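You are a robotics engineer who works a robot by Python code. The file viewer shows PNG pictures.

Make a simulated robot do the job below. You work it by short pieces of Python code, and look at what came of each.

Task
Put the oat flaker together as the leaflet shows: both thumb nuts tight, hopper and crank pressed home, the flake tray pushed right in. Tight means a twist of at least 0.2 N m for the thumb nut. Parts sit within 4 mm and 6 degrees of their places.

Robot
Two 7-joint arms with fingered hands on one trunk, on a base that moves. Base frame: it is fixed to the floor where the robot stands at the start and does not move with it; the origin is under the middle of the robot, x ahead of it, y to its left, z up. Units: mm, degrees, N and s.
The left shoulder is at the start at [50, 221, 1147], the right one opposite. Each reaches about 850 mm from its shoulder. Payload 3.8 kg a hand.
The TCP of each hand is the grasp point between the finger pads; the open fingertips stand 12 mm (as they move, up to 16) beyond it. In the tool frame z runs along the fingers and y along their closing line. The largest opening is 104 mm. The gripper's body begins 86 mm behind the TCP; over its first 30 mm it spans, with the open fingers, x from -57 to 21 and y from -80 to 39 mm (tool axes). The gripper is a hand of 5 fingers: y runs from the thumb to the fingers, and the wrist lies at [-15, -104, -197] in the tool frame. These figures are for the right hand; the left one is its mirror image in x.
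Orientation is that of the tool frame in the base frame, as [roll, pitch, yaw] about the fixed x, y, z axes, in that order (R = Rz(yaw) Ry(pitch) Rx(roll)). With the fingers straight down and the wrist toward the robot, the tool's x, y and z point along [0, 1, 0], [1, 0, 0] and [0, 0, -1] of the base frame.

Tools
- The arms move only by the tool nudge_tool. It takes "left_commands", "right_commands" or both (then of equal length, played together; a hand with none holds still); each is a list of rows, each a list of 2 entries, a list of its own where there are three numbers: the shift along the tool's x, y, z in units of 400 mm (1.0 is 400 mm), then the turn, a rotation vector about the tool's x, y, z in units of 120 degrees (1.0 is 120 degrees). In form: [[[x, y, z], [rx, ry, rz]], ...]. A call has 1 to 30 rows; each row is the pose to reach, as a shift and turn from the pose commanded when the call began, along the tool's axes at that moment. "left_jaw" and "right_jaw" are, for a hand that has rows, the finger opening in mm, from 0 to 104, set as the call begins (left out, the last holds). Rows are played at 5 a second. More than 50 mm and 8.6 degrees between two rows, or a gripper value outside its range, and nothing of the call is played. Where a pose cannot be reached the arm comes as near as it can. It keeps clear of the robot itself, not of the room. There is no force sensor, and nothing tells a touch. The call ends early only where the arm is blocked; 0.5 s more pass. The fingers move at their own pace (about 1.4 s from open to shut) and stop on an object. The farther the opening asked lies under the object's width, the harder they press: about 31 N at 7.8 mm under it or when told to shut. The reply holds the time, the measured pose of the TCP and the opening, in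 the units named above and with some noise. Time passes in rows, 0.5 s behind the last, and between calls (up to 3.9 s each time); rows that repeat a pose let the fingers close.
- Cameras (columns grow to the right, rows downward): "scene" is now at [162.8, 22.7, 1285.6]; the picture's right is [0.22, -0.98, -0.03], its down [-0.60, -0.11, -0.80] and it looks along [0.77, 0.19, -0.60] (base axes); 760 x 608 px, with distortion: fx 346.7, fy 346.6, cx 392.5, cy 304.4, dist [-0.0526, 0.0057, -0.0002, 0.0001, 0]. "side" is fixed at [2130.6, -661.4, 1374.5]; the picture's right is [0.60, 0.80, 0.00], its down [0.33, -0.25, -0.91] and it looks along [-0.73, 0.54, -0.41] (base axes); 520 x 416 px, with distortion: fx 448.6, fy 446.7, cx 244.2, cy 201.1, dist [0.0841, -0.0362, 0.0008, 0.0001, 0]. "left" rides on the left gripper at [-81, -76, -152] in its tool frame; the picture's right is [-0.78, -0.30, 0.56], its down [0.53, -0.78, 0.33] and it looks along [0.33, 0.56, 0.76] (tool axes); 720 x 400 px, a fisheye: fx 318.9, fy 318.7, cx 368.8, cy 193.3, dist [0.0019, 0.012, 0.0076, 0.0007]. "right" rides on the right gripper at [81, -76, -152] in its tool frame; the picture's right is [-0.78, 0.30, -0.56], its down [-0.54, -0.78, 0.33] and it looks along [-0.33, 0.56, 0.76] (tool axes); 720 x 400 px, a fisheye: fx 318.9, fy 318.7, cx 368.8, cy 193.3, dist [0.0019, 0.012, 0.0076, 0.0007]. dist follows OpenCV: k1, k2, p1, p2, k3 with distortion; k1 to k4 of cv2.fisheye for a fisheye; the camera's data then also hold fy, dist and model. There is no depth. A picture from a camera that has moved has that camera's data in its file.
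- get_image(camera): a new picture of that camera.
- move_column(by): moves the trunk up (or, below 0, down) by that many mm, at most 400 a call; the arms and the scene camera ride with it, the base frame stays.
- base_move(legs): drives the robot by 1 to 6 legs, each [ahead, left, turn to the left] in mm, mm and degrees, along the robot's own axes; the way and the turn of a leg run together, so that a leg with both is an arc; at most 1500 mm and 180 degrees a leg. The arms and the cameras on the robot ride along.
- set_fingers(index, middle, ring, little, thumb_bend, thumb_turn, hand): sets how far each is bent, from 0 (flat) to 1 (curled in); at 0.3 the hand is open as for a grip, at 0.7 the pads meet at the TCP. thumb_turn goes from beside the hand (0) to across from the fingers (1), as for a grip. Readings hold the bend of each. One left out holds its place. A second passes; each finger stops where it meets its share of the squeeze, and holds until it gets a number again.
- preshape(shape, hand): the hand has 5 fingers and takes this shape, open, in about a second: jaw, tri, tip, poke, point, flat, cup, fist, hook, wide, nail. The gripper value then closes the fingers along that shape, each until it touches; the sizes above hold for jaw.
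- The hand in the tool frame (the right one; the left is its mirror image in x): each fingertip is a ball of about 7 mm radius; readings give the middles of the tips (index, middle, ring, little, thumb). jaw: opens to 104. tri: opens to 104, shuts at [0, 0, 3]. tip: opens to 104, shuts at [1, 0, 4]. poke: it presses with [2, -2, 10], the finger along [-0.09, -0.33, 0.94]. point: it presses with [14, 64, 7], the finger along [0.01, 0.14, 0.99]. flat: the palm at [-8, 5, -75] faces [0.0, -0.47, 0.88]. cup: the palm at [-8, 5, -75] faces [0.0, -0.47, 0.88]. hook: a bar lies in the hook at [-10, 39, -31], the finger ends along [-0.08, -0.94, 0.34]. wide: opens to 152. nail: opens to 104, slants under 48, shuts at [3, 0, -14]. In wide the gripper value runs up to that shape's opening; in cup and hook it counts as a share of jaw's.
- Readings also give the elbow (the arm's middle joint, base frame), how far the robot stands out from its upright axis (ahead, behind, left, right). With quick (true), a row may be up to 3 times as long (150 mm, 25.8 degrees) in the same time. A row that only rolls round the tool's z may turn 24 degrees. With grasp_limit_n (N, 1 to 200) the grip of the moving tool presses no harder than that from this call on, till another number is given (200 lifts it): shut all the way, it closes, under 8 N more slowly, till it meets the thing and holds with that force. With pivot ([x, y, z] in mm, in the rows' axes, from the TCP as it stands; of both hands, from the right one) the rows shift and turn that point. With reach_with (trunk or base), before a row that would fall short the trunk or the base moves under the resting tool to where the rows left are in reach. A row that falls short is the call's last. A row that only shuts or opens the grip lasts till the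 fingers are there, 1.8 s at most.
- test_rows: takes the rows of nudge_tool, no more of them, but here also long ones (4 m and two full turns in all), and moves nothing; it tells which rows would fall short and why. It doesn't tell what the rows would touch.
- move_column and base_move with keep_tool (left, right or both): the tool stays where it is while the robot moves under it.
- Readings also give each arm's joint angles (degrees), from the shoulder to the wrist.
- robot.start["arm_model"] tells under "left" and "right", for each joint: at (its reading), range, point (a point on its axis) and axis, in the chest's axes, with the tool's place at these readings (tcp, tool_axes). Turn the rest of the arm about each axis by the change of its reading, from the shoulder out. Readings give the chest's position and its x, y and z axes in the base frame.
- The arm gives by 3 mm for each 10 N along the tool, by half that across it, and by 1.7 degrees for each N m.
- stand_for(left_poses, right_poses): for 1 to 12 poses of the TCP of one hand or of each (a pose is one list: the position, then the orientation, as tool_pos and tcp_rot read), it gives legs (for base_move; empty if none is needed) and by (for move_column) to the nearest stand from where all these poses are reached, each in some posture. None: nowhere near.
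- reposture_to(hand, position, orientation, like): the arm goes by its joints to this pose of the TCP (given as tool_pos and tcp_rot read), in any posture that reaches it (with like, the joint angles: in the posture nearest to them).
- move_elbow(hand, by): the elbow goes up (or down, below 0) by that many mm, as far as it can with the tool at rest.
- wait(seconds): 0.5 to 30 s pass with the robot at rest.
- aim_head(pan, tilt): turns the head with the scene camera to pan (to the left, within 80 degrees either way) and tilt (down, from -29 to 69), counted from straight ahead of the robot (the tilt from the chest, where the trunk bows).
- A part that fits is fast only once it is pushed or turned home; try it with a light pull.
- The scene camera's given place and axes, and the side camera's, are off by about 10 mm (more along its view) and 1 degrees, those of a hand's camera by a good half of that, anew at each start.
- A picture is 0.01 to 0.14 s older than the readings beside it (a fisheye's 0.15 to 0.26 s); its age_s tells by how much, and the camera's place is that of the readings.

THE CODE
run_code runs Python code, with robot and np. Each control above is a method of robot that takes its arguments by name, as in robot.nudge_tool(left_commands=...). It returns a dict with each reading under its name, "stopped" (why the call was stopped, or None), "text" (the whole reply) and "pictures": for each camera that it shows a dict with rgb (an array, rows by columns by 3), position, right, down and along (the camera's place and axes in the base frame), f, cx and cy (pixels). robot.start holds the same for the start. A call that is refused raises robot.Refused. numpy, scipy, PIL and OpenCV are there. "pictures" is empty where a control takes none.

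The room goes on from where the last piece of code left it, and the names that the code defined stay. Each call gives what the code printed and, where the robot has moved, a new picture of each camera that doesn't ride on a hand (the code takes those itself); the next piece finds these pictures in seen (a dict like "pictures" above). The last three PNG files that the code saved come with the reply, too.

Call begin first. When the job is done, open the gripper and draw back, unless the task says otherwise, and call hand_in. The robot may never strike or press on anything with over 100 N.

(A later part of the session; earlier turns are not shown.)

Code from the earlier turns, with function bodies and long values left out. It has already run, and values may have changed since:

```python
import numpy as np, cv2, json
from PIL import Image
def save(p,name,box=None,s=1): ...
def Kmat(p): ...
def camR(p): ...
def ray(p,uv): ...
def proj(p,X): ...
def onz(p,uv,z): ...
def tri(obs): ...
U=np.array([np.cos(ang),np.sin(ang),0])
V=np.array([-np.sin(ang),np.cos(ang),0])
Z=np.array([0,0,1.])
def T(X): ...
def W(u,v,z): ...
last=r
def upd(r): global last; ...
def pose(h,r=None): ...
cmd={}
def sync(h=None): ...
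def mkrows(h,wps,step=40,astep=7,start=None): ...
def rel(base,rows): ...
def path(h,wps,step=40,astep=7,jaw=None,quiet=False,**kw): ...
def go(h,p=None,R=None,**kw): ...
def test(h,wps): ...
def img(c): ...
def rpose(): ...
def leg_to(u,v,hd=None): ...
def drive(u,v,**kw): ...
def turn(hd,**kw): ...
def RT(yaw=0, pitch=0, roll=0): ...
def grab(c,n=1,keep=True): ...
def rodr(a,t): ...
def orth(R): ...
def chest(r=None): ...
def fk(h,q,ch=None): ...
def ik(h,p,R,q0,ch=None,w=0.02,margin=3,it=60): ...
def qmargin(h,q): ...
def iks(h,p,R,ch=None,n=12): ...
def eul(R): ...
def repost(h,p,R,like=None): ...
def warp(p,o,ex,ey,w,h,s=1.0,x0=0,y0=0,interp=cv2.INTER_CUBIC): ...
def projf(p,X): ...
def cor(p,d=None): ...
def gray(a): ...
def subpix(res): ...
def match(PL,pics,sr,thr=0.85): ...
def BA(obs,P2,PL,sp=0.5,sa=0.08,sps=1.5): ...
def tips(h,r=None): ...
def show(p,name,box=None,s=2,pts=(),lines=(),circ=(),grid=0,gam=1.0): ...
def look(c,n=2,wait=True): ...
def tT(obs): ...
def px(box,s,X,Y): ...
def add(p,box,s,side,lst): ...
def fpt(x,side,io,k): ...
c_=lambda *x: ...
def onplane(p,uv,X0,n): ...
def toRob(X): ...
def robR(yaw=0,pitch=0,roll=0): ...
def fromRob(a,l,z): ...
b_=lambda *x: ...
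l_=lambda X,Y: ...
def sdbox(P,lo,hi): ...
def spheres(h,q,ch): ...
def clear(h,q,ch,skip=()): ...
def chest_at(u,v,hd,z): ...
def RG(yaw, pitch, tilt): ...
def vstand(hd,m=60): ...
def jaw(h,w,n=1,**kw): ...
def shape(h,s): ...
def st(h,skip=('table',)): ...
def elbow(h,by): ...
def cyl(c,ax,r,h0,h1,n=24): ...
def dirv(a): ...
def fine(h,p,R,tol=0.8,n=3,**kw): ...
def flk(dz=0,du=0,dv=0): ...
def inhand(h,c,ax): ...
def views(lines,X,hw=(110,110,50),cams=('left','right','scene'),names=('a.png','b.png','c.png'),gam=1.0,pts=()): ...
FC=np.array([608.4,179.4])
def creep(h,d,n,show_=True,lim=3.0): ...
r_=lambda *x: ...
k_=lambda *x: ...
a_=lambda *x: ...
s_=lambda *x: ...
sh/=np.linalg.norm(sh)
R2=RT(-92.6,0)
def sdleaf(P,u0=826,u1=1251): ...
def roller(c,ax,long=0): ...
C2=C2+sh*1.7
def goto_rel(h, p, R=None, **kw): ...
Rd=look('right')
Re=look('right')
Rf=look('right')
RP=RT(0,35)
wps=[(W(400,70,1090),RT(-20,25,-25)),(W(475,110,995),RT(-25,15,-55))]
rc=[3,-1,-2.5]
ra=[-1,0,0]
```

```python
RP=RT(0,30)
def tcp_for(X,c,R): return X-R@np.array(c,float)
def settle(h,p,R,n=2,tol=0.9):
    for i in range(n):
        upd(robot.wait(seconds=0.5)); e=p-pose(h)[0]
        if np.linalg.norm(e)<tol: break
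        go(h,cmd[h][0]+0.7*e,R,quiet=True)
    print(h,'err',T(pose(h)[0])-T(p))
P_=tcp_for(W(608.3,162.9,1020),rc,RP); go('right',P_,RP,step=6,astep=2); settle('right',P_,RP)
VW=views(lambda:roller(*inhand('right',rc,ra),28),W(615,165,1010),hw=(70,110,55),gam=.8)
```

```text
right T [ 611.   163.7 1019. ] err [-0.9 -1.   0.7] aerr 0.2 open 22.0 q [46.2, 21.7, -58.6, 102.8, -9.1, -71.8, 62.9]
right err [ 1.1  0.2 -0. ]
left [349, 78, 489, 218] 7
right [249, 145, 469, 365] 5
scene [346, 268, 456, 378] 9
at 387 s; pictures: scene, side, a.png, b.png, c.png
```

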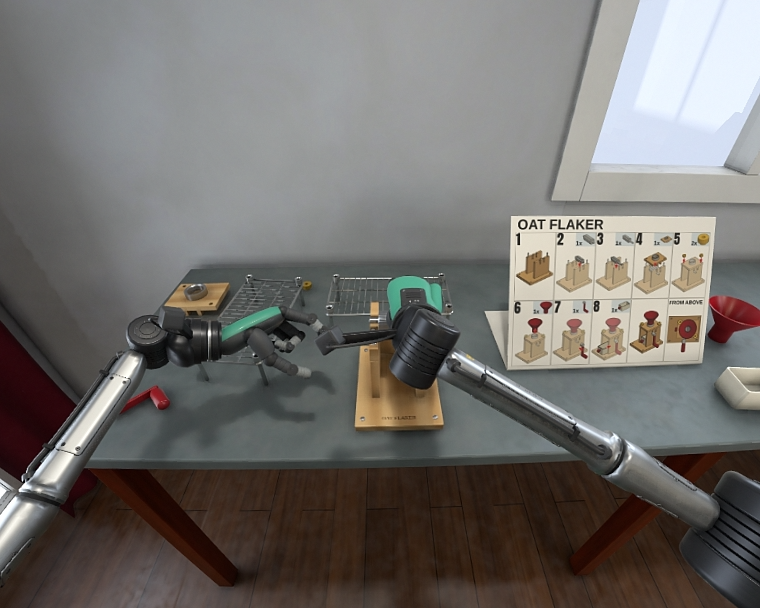

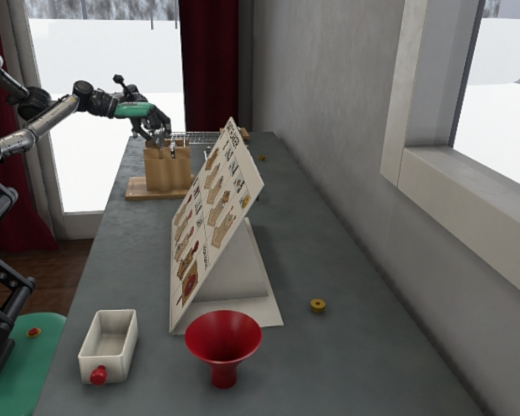

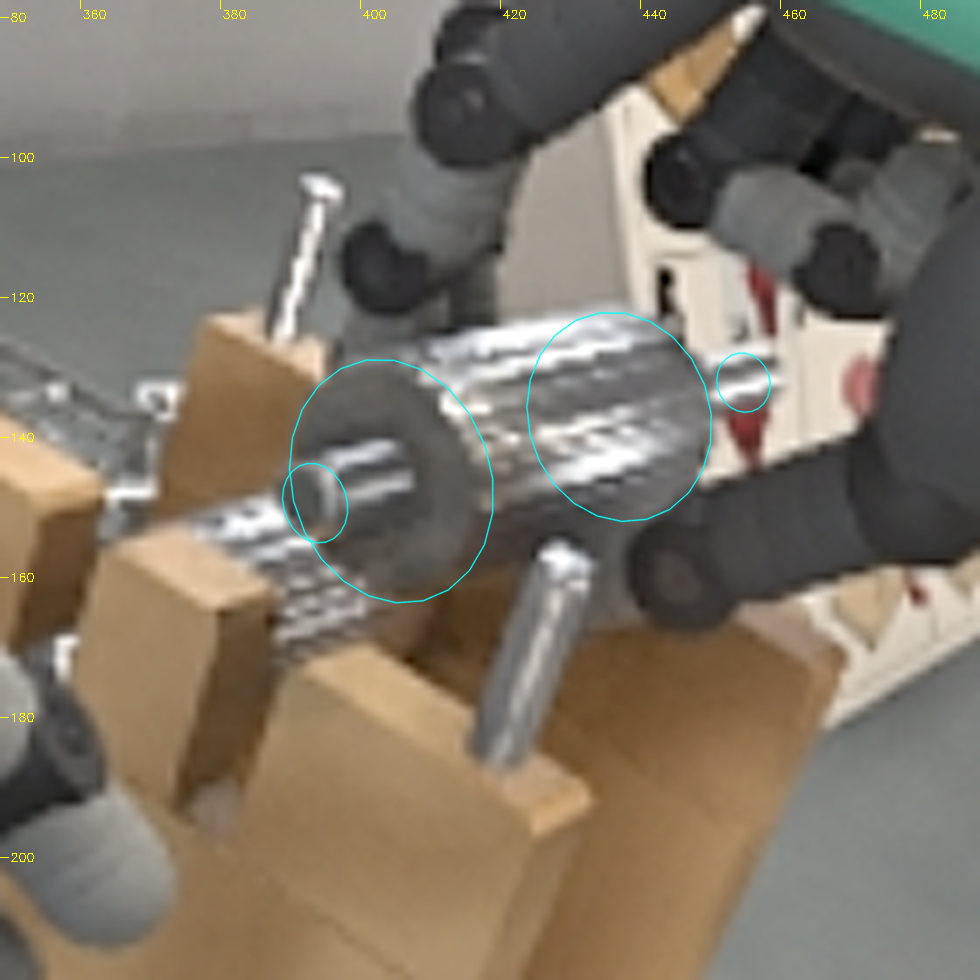

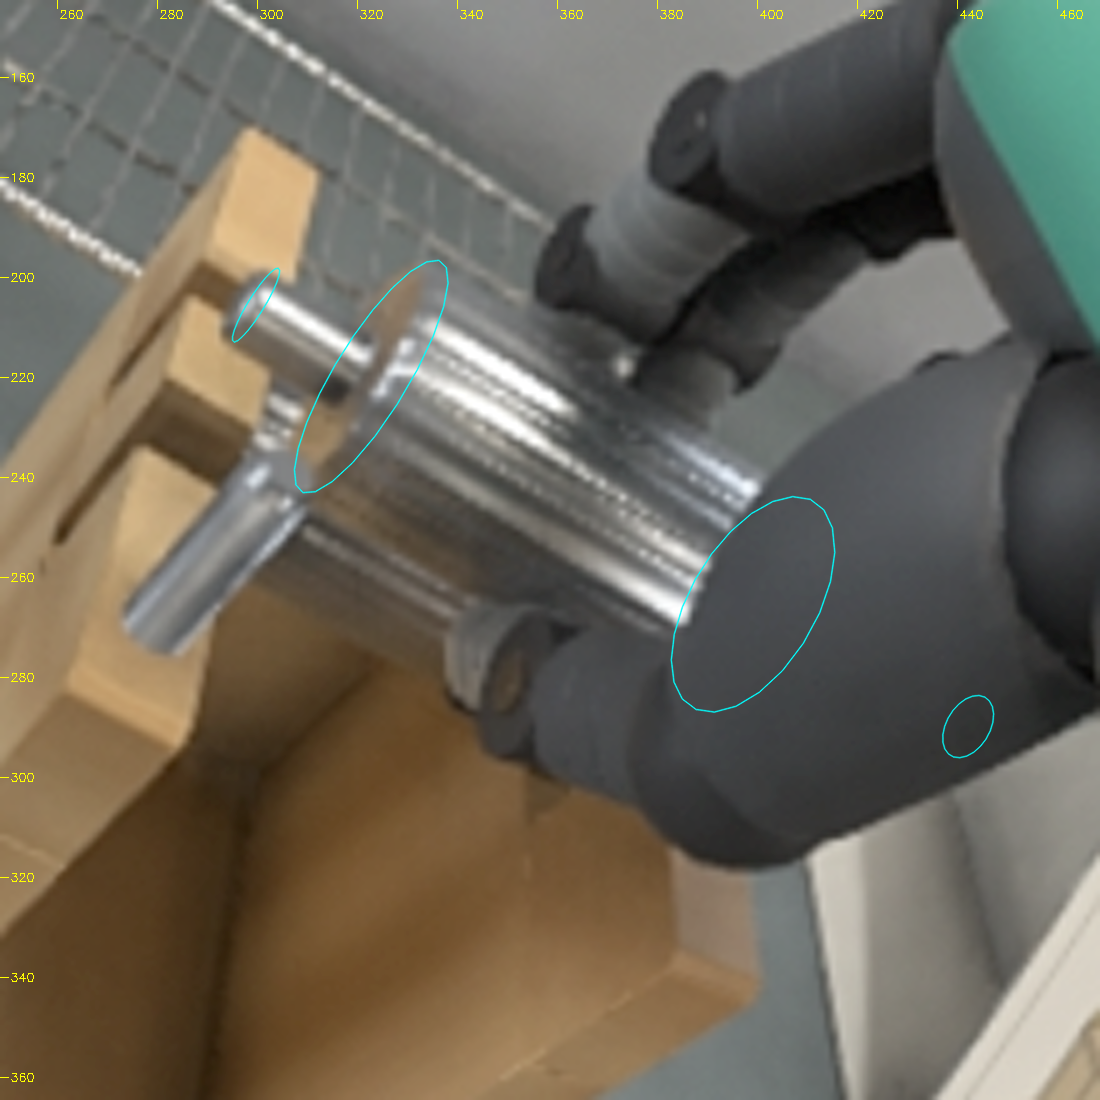

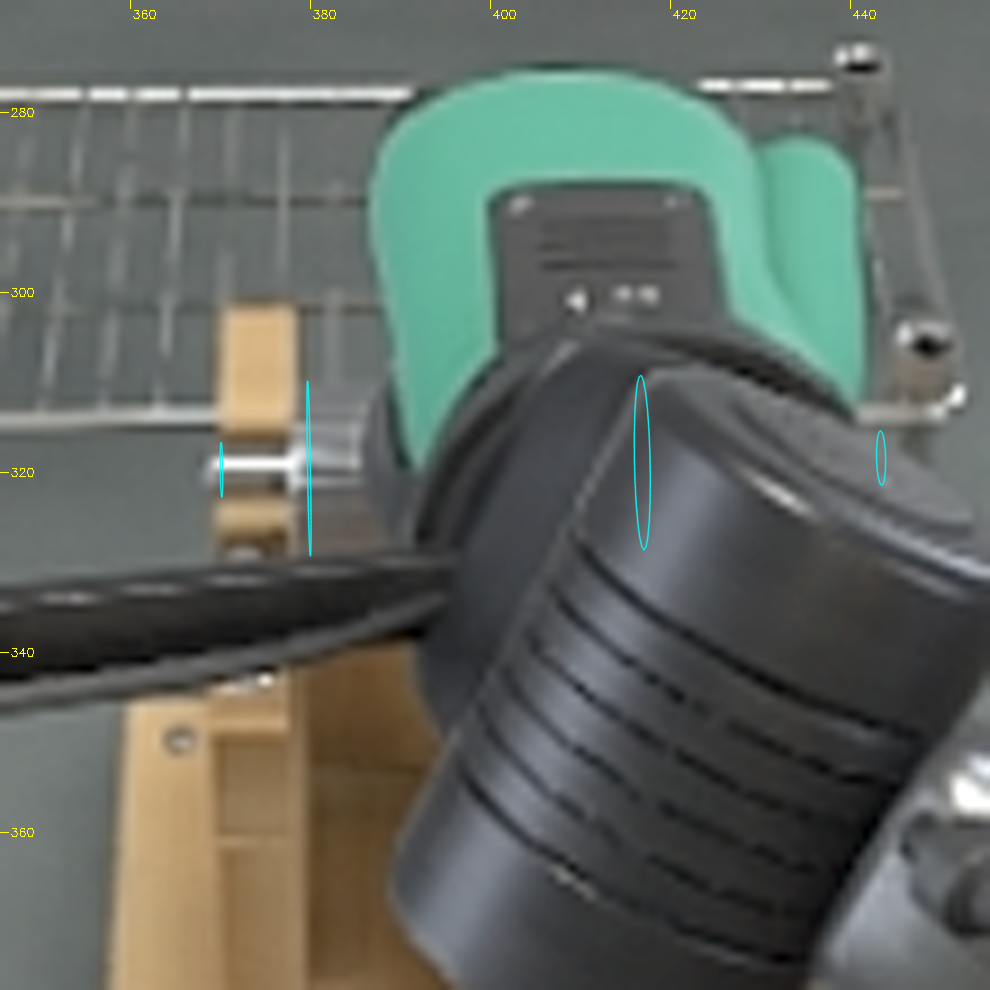

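```python
rc=[3.7,-1,-2.5]
go('right',cmd['right'][0]-Z*14,RP,step=2.5); upd(robot.wait(seconds=0.5)); print(T(inhand('right',rc,ra)[0]),last['right_opening'],last['right_fingertips'])
VW=views(lambda:roller(*inhand('right',rc,ra),28),W(615,165,1000),hw=(70,110,55),gam=.8)
```

```text
right T [ 610.1  163.9 1005.1] err [-2.3 -1.8  1.5] aerr 0.2 open 22.0 q [45.0, 21.4, -59.1, 101.4, -10.7, -70.2, 64.0]
[ 606.2  161.6 1007. ] 22.0 [[10.2, 16.7, 4.0], [-8.6, 16.6, 3.2], [-25.3, -3.3, -66.4], [-36.5, -5.8, -69.7], [0.6, -20.9, 1.5]]
left [346, 86, 486, 226] 7
right [253, 141, 473, 361] 5
scene [346, 272, 456, 382] 9
at 390 s; pictures: scene, side, a.png, b.png, c.png
```

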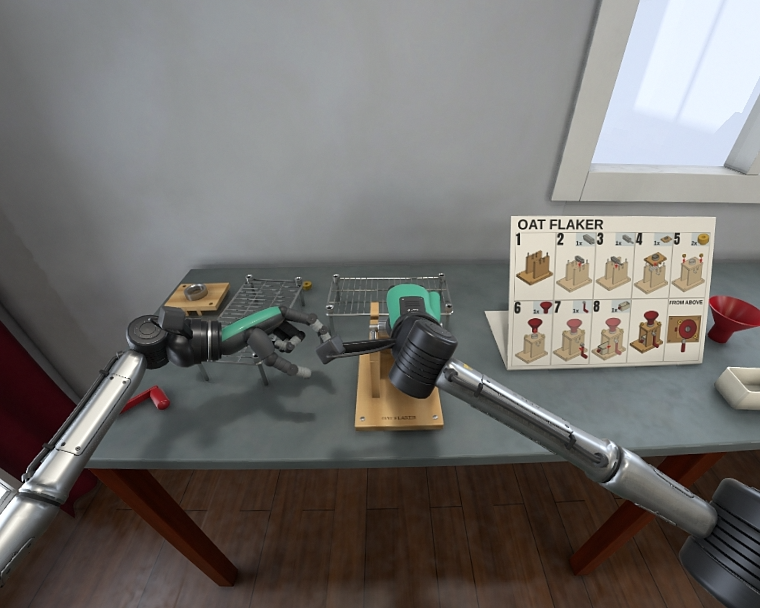

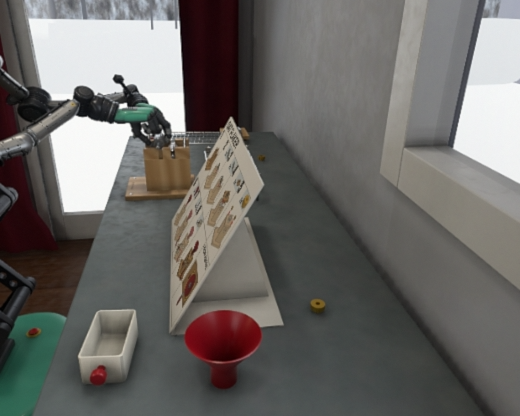

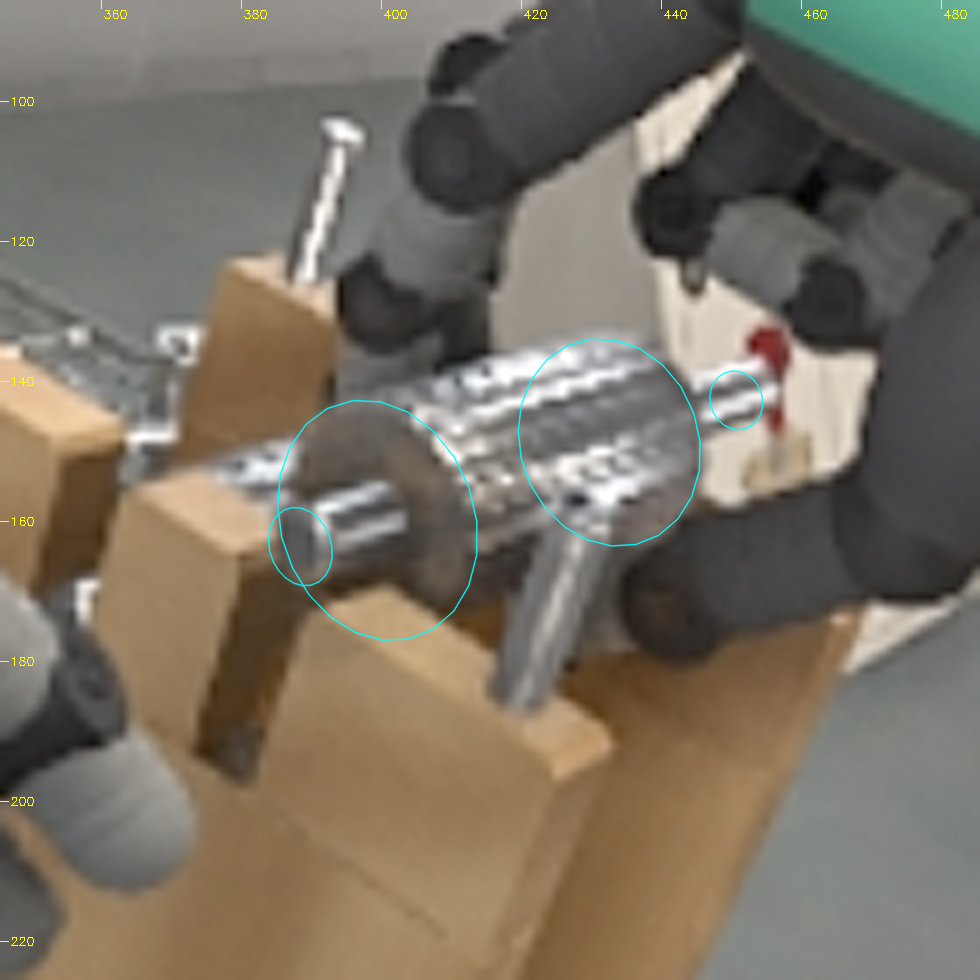

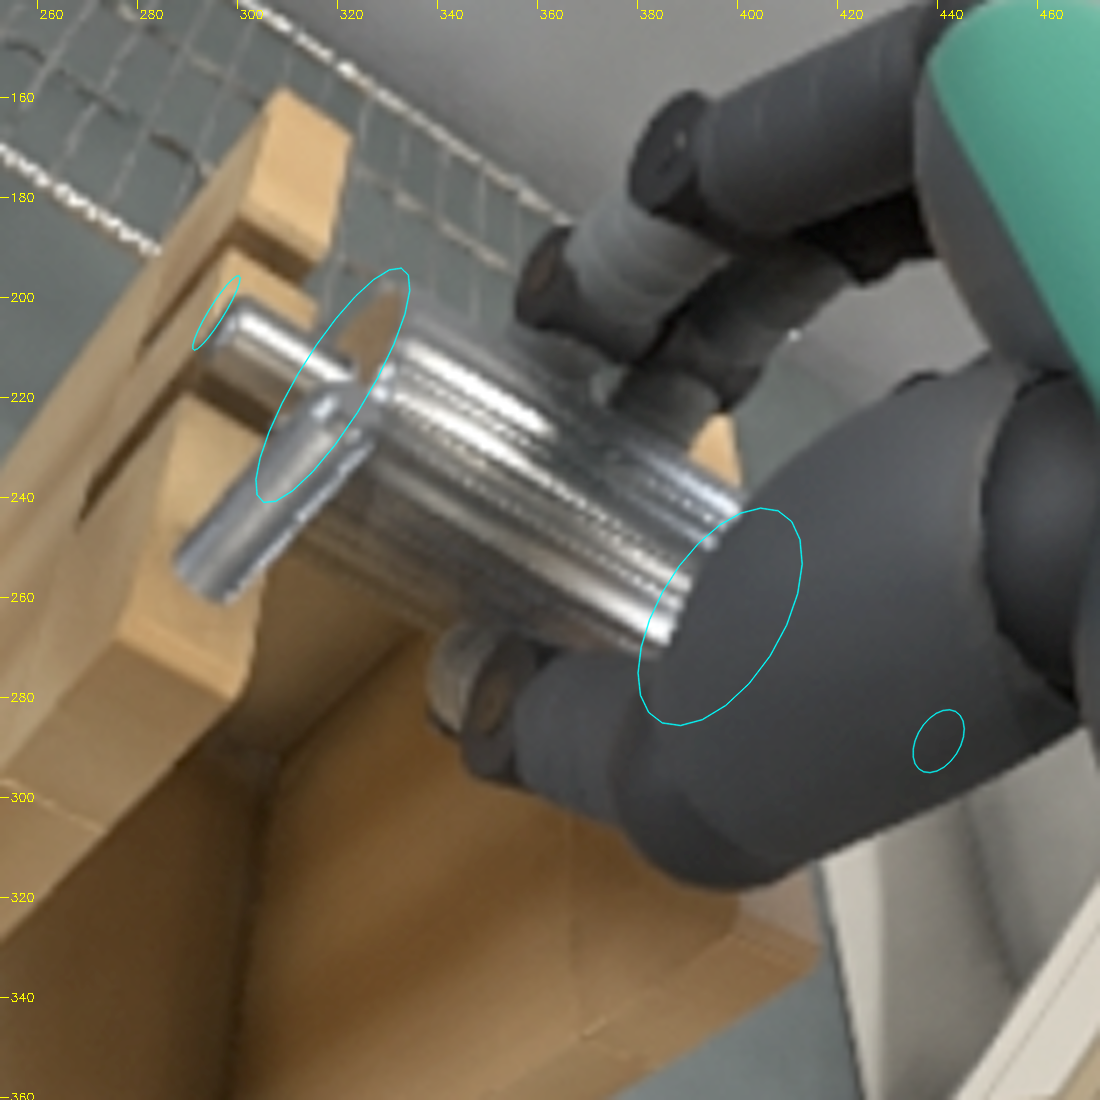

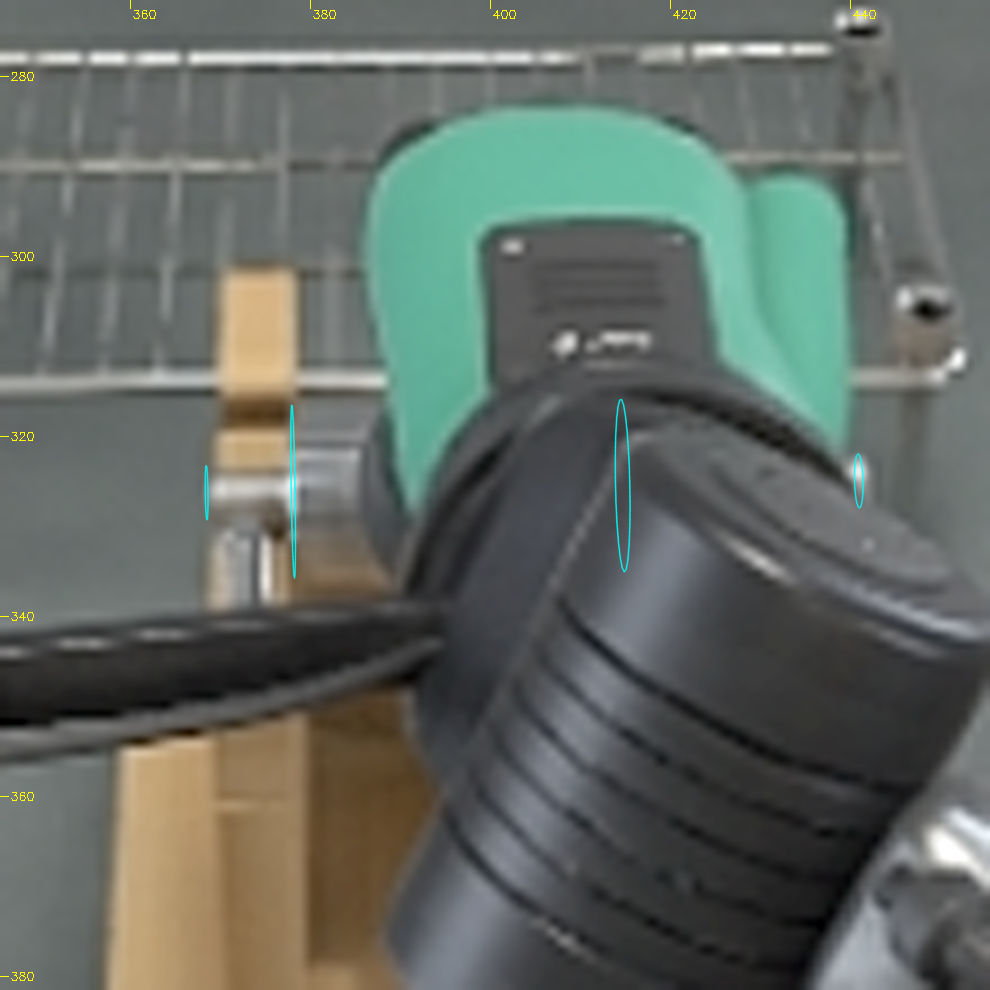

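```python
path('right',[(cmd['right'][0]+V*1.3,RP),(cmd['right'][0]+V*1.3-Z*7,RP)],step=1.5); upd(robot.wait(seconds=0.5)); print(T(inhand('right',rc,ra)[0]),last['right_opening'],last['right_fingertips'])
VW=views(lambda:roller(*inhand('right',rc,ra),28),W(615,165,1000),hw=(70,110,55),gam=.8,cams=('left','right'))
```

```text
right T [609.9 165.6 997.5] err [-2.3 -1.4  0.9] aerr 0.2 open 22.0 q [44.6, 21.2, -59.3, 100.4, -11.4, -69.3, 64.5]
[606.2 163.5 999.2] 22.0 [[10.2, 16.7, 4.0], [-8.6, 16.6, 3.2], [-25.3, -3.3, -66.4], [-36.5, -5.8, -69.7], [0.6, -20.9, 1.5]]
left [346, 86, 486, 226] 7
right [260, 137, 480, 357] 5
at 392 s; pictures: scene, side, a.png, b.png
```

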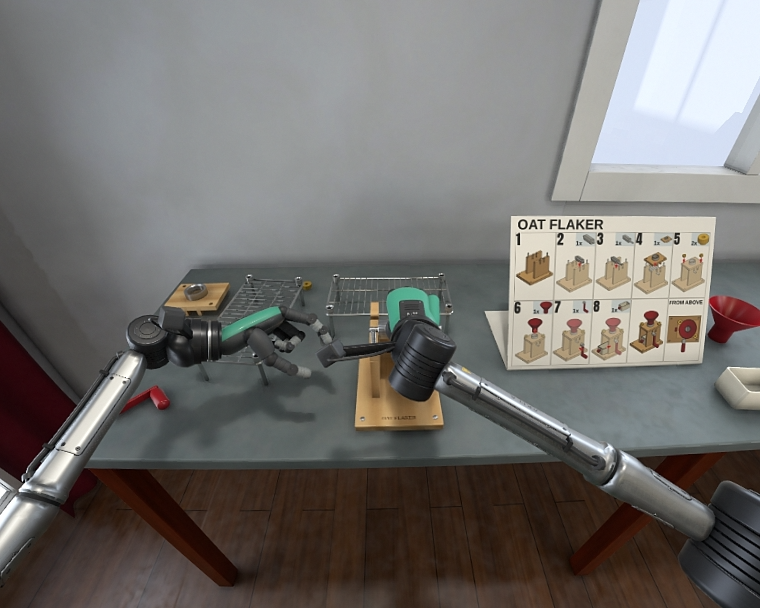

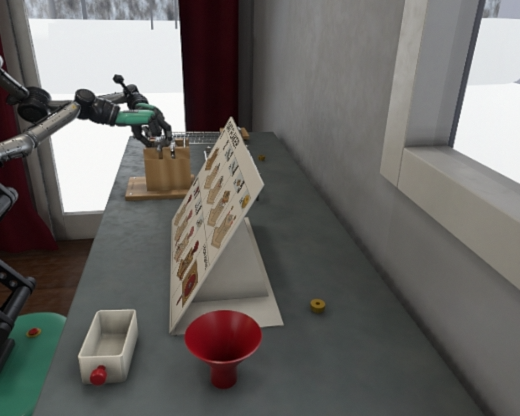

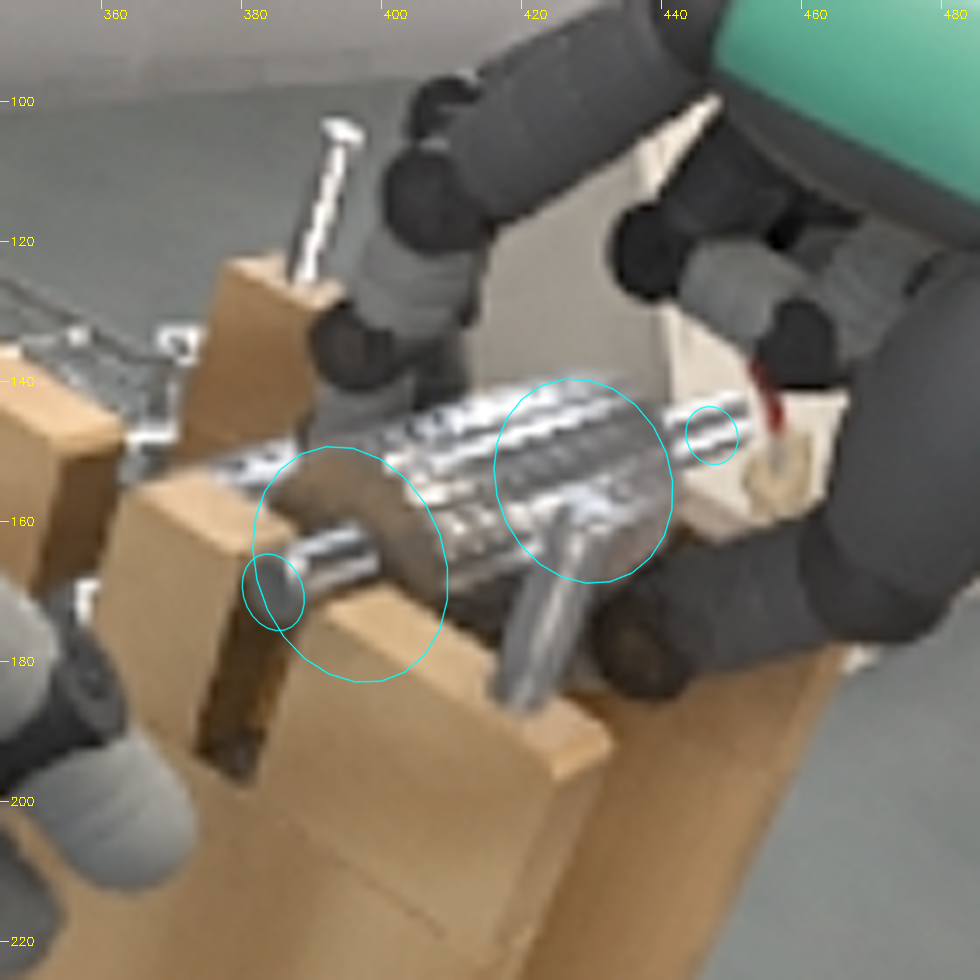

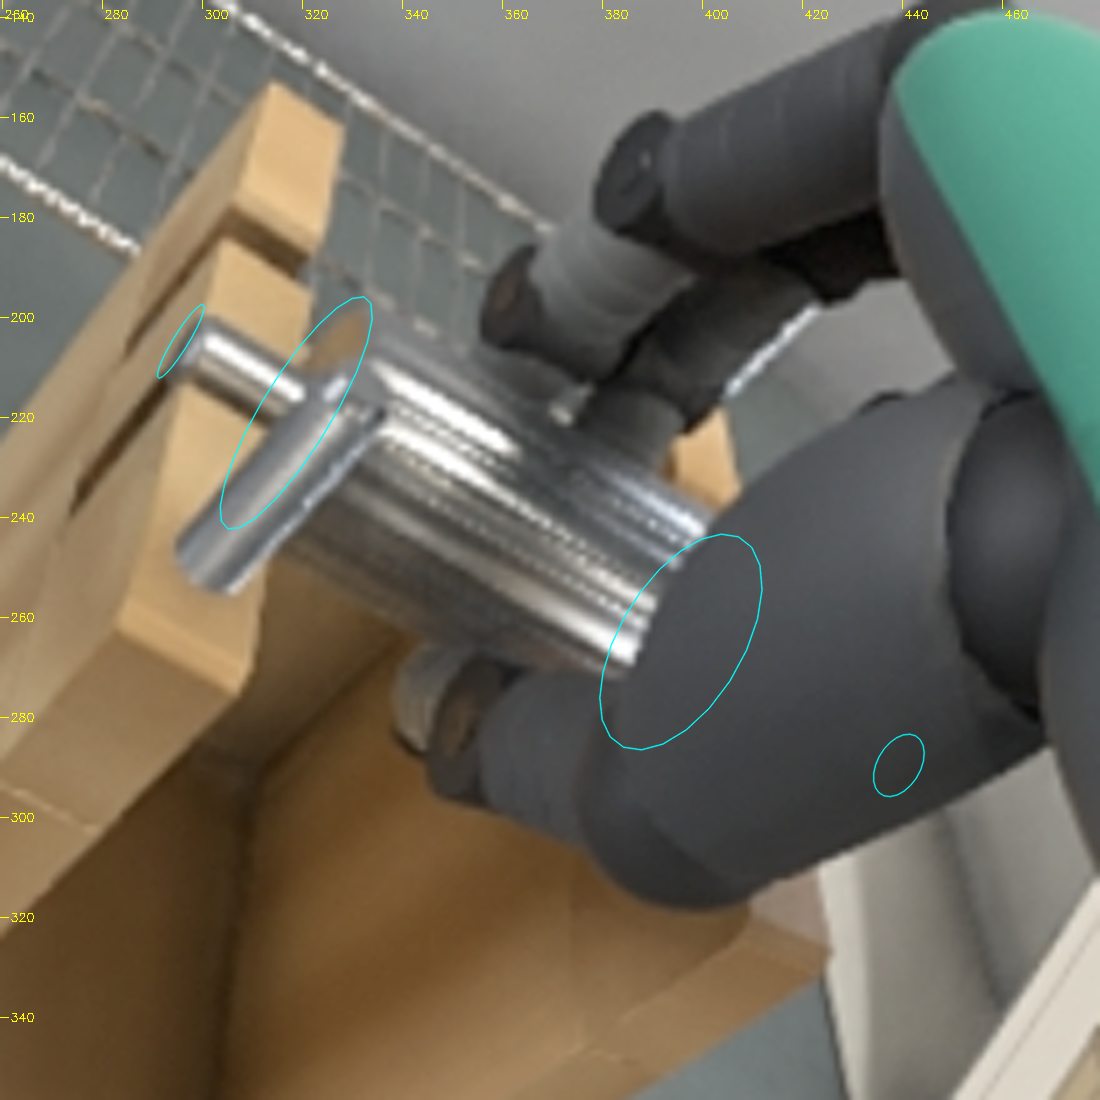

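```python
go('right',cmd['right'][0]-Z*5,RP,step=1.5); upd(robot.wait(seconds=0.5)); print(T(inhand('right',rc,ra)[0]),last['right_opening'],last['right_fingertips'])
p1=look('left'); a=show(p1,None,(346,100,486,210),5,lines=roller(*inhand('right',rc,ra),28),gam=.8)
Image.fromarray(a).save('a.png')
D3=look('side',3); show(D3,'b.png',(125,100,215,190),10,gam=.8)
```

```text
right T [609.4 166.5 991.7] err [-2.3 -0.4  0.1] aerr 0.2 open 21.9 q [44.2, 21.2, -59.5, 99.9, -11.9, -68.6, 64.9]
[605.7 164.2 993.6] 21.9 [[10.2, 16.7, 4.0], [-9.4, 16.2, 3.9], [-25.3, -3.3, -66.4], [-36.5, -5.8, -69.7], [0.6, -20.9, 1.5]]
at 395 s; pictures: scene, side, a.png, b.png
```

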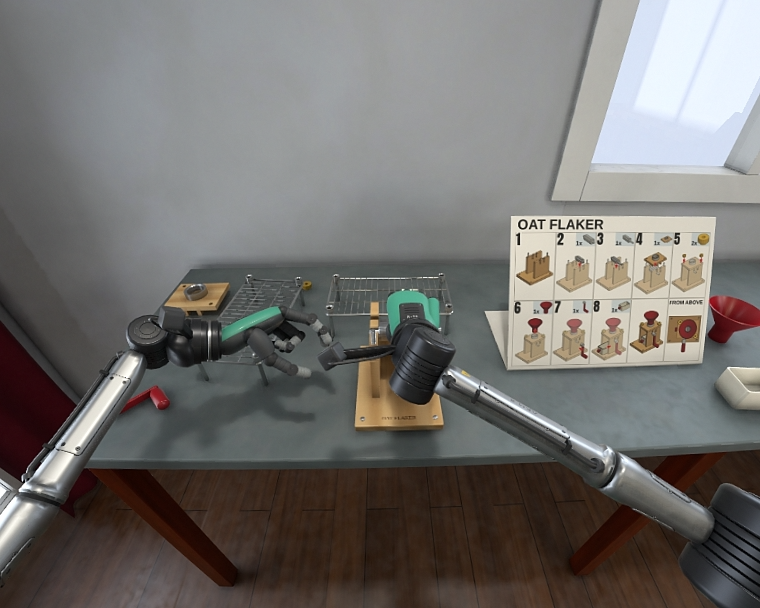

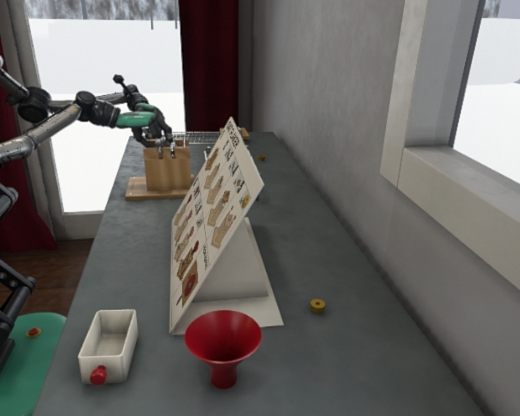

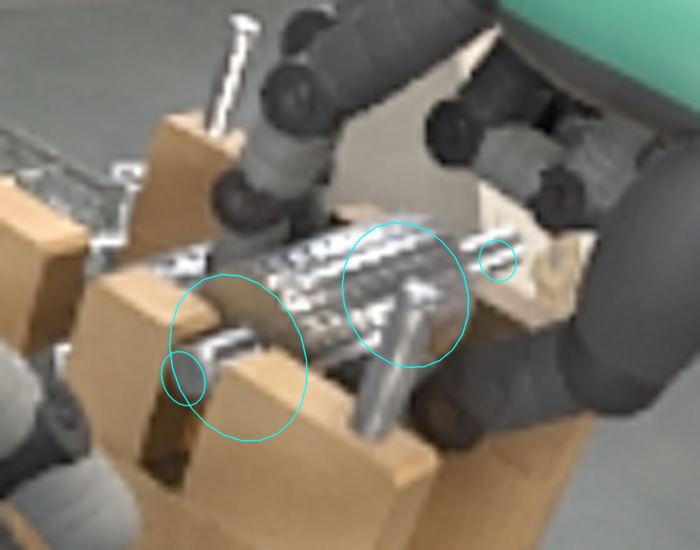

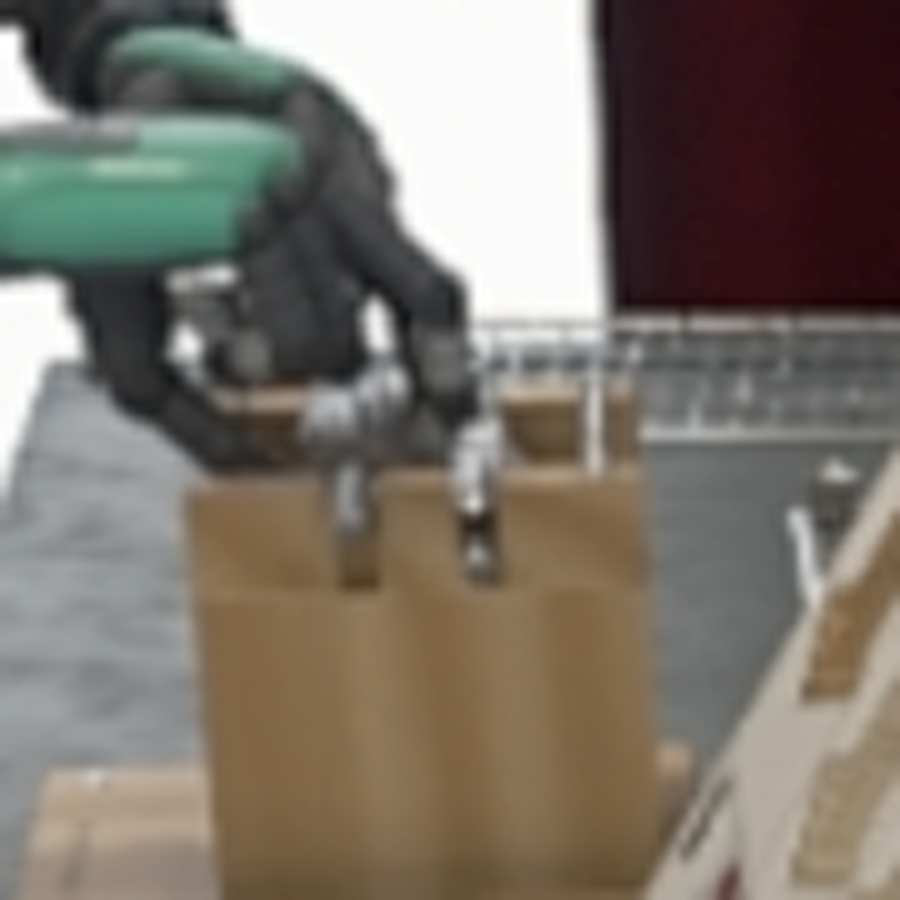

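```python
for w in (27,31,36,42,50):
    jaw('right',w,1); print(last['right_opening'],T(pose('right')[0]))
go('right',cmd['right'][0]+Z*25-V*8,RP,step=6)
go('right',W(640,130,1075),RT(0,20),step=15)
VW=views(lambda:roller(W(FC[0],FC[1]-16.5,976),U,28)+roller(W(FC[0],FC[1]+16.5,976),U),W(615,175,985),hw=(70,100,55),gam=.8,cams=('left','right'))
D3=look('side',3); show(D3,'c.png',(125,100,215,190),10,gam=.8)
```

```text
29.8 [610.4 162.9 994.4]
34.5 [610.4 163.  994.5]
35.6 [608.5 163.  994.6]
41.4 [609.7 165.9 992.1]
49.4 [609.4 166.3 991.6]
right T [ 612.   159.6 1016.2] err [ 0.5 -0.5 -0.4] aerr 0.3 open 48.6 q [45.7, 21.9, -58.9, 103.2, -9.7, -71.8, 63.4]
right T [ 639.3  128.6 1073.1] err [-1.3 -0.9 -1.9] aerr 0.4 open 48.6 q [49.9, 24.2, -50.6, 111.8, 8.0, -85.9, 53.3]
left [334, 94, 474, 234] 7
right [184, 142, 384, 342] 5
at 403 s; pictures: scene, side, a.png, b.png, c.png
```

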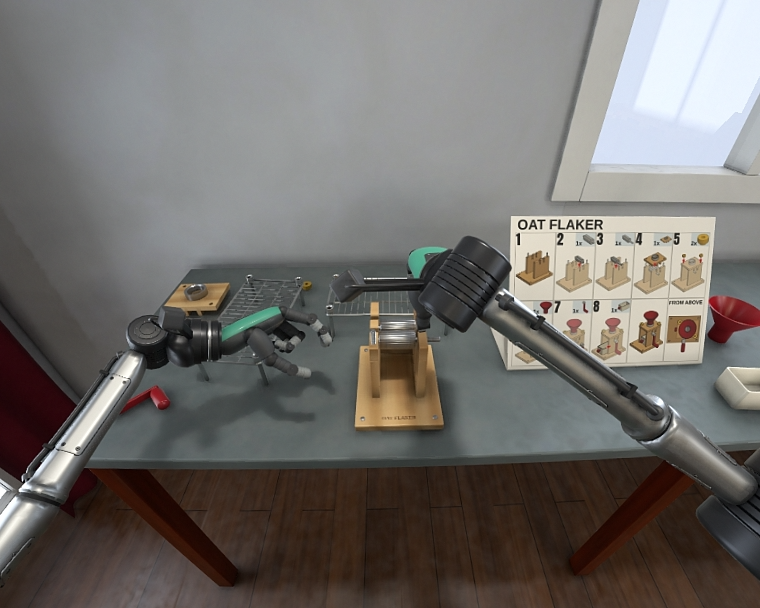

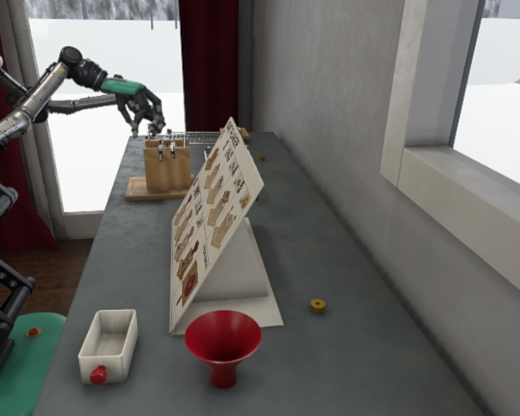

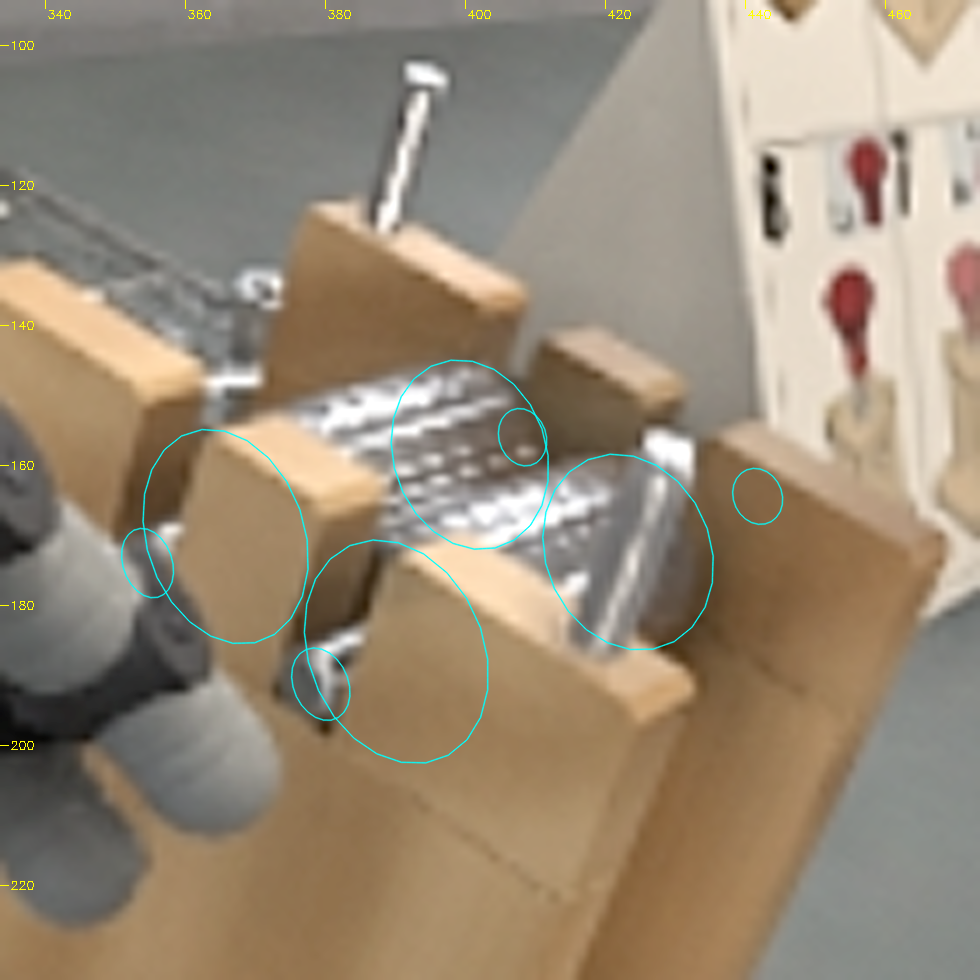

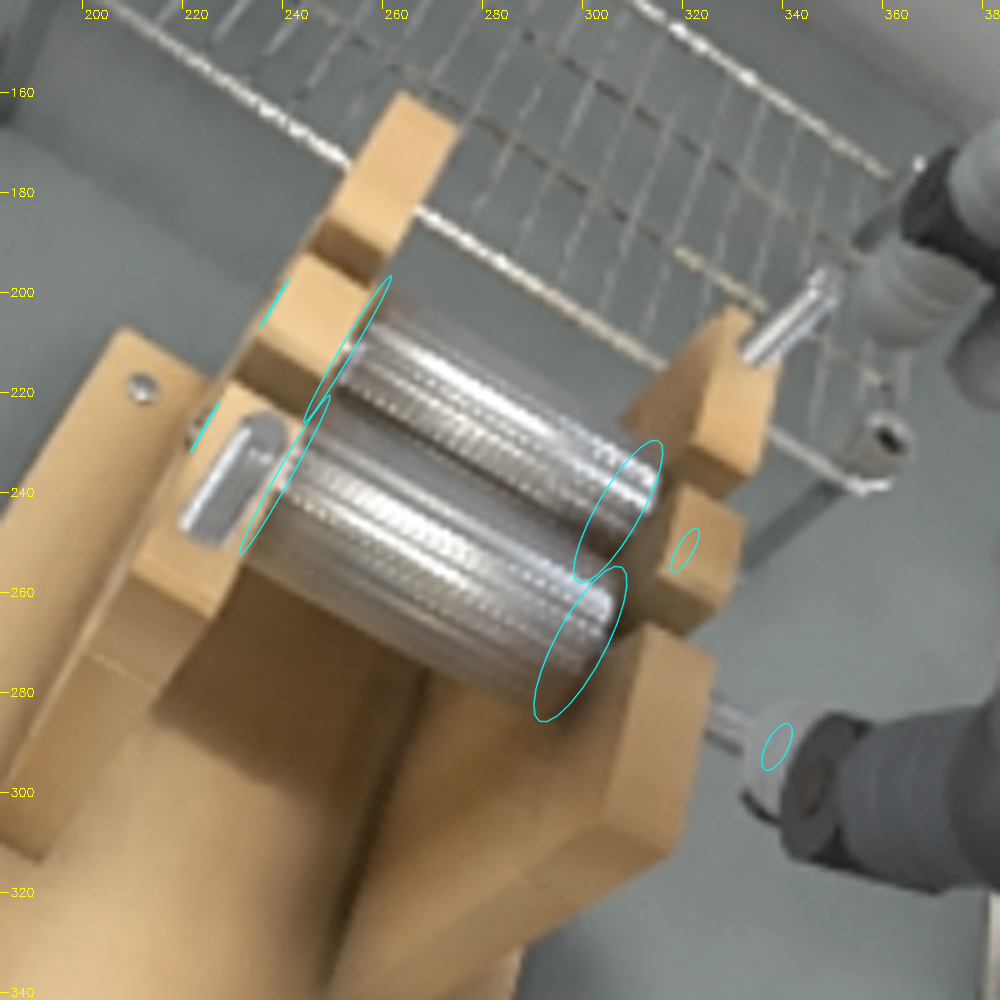

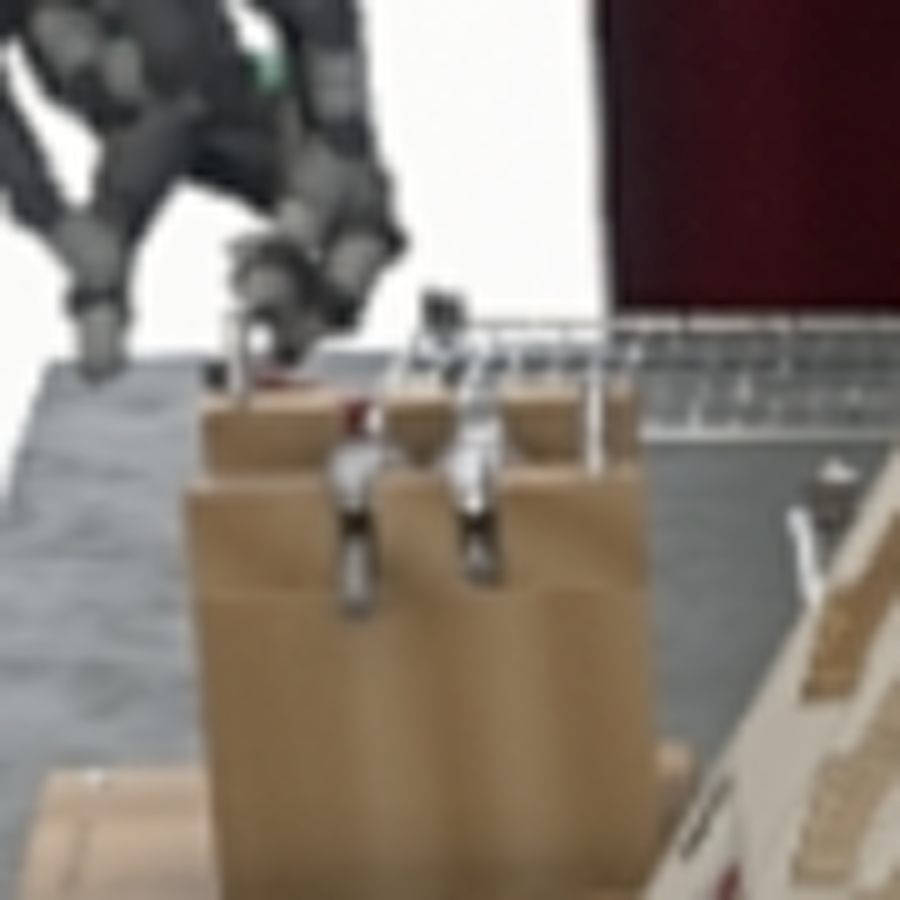

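```python
go('right',W(800,60,1170),RT(0,35),step=30)
path('left',[(W(430,90,1090),RT(-20,20,-25)),(W(400,120,1130),RT(0,10,0))],step=30); st('left')
drive(290,-420); st('left'); print(T(pose('left')[0]))
go('left',W(60,130,1010),RT(0,0),step=30); st('left')
K1=look('left'); KS=look('scene')
show(K1,'a.png',None,2,grid=50); show(KS,'b.png',(220,250,460,450),5,grid=20)
```

```text
right T [ 800.4   57.6 1170.4] err [-0.9 -2.3  0.4] aerr 0.4 open 48.6 q [31.9, 63.6, -24.0, 141.6, 20.9, -71.6, 57.8]
left T [ 401.6  118.9 1131.8] err [ 0.8 -1.7  1.8] aerr 0.3 open 44.0 q [50.5, 42.9, -31.2, 116.4, 35.9, -91.7, 40.7]
  clear (204, 'flaker', 'palm') elbow [ 185.8 -205.5 1128. ] qm 23.299999999999997
robot [ 295.2 -419.3] 59.5
  clear (239, 'rack2', 'palm') elbow [-110.9 -203.1 1129.5] qm 23.299999999999997
[ 108.9  121.  1131.4]
left T [  57.4  129.  1010. ] err [-2.8  0.4  0. ] aerr 0.2 open 44.0 q [39.0, 46.8, -31.0, 106.3, 38.4, -80.3, 34.6]
  clear (169, 'rack2', 'palm') elbow [-125.1 -238.2 1102.9] qm 34.7
at 412 s; pictures: scene, side, a.png, b.png
```

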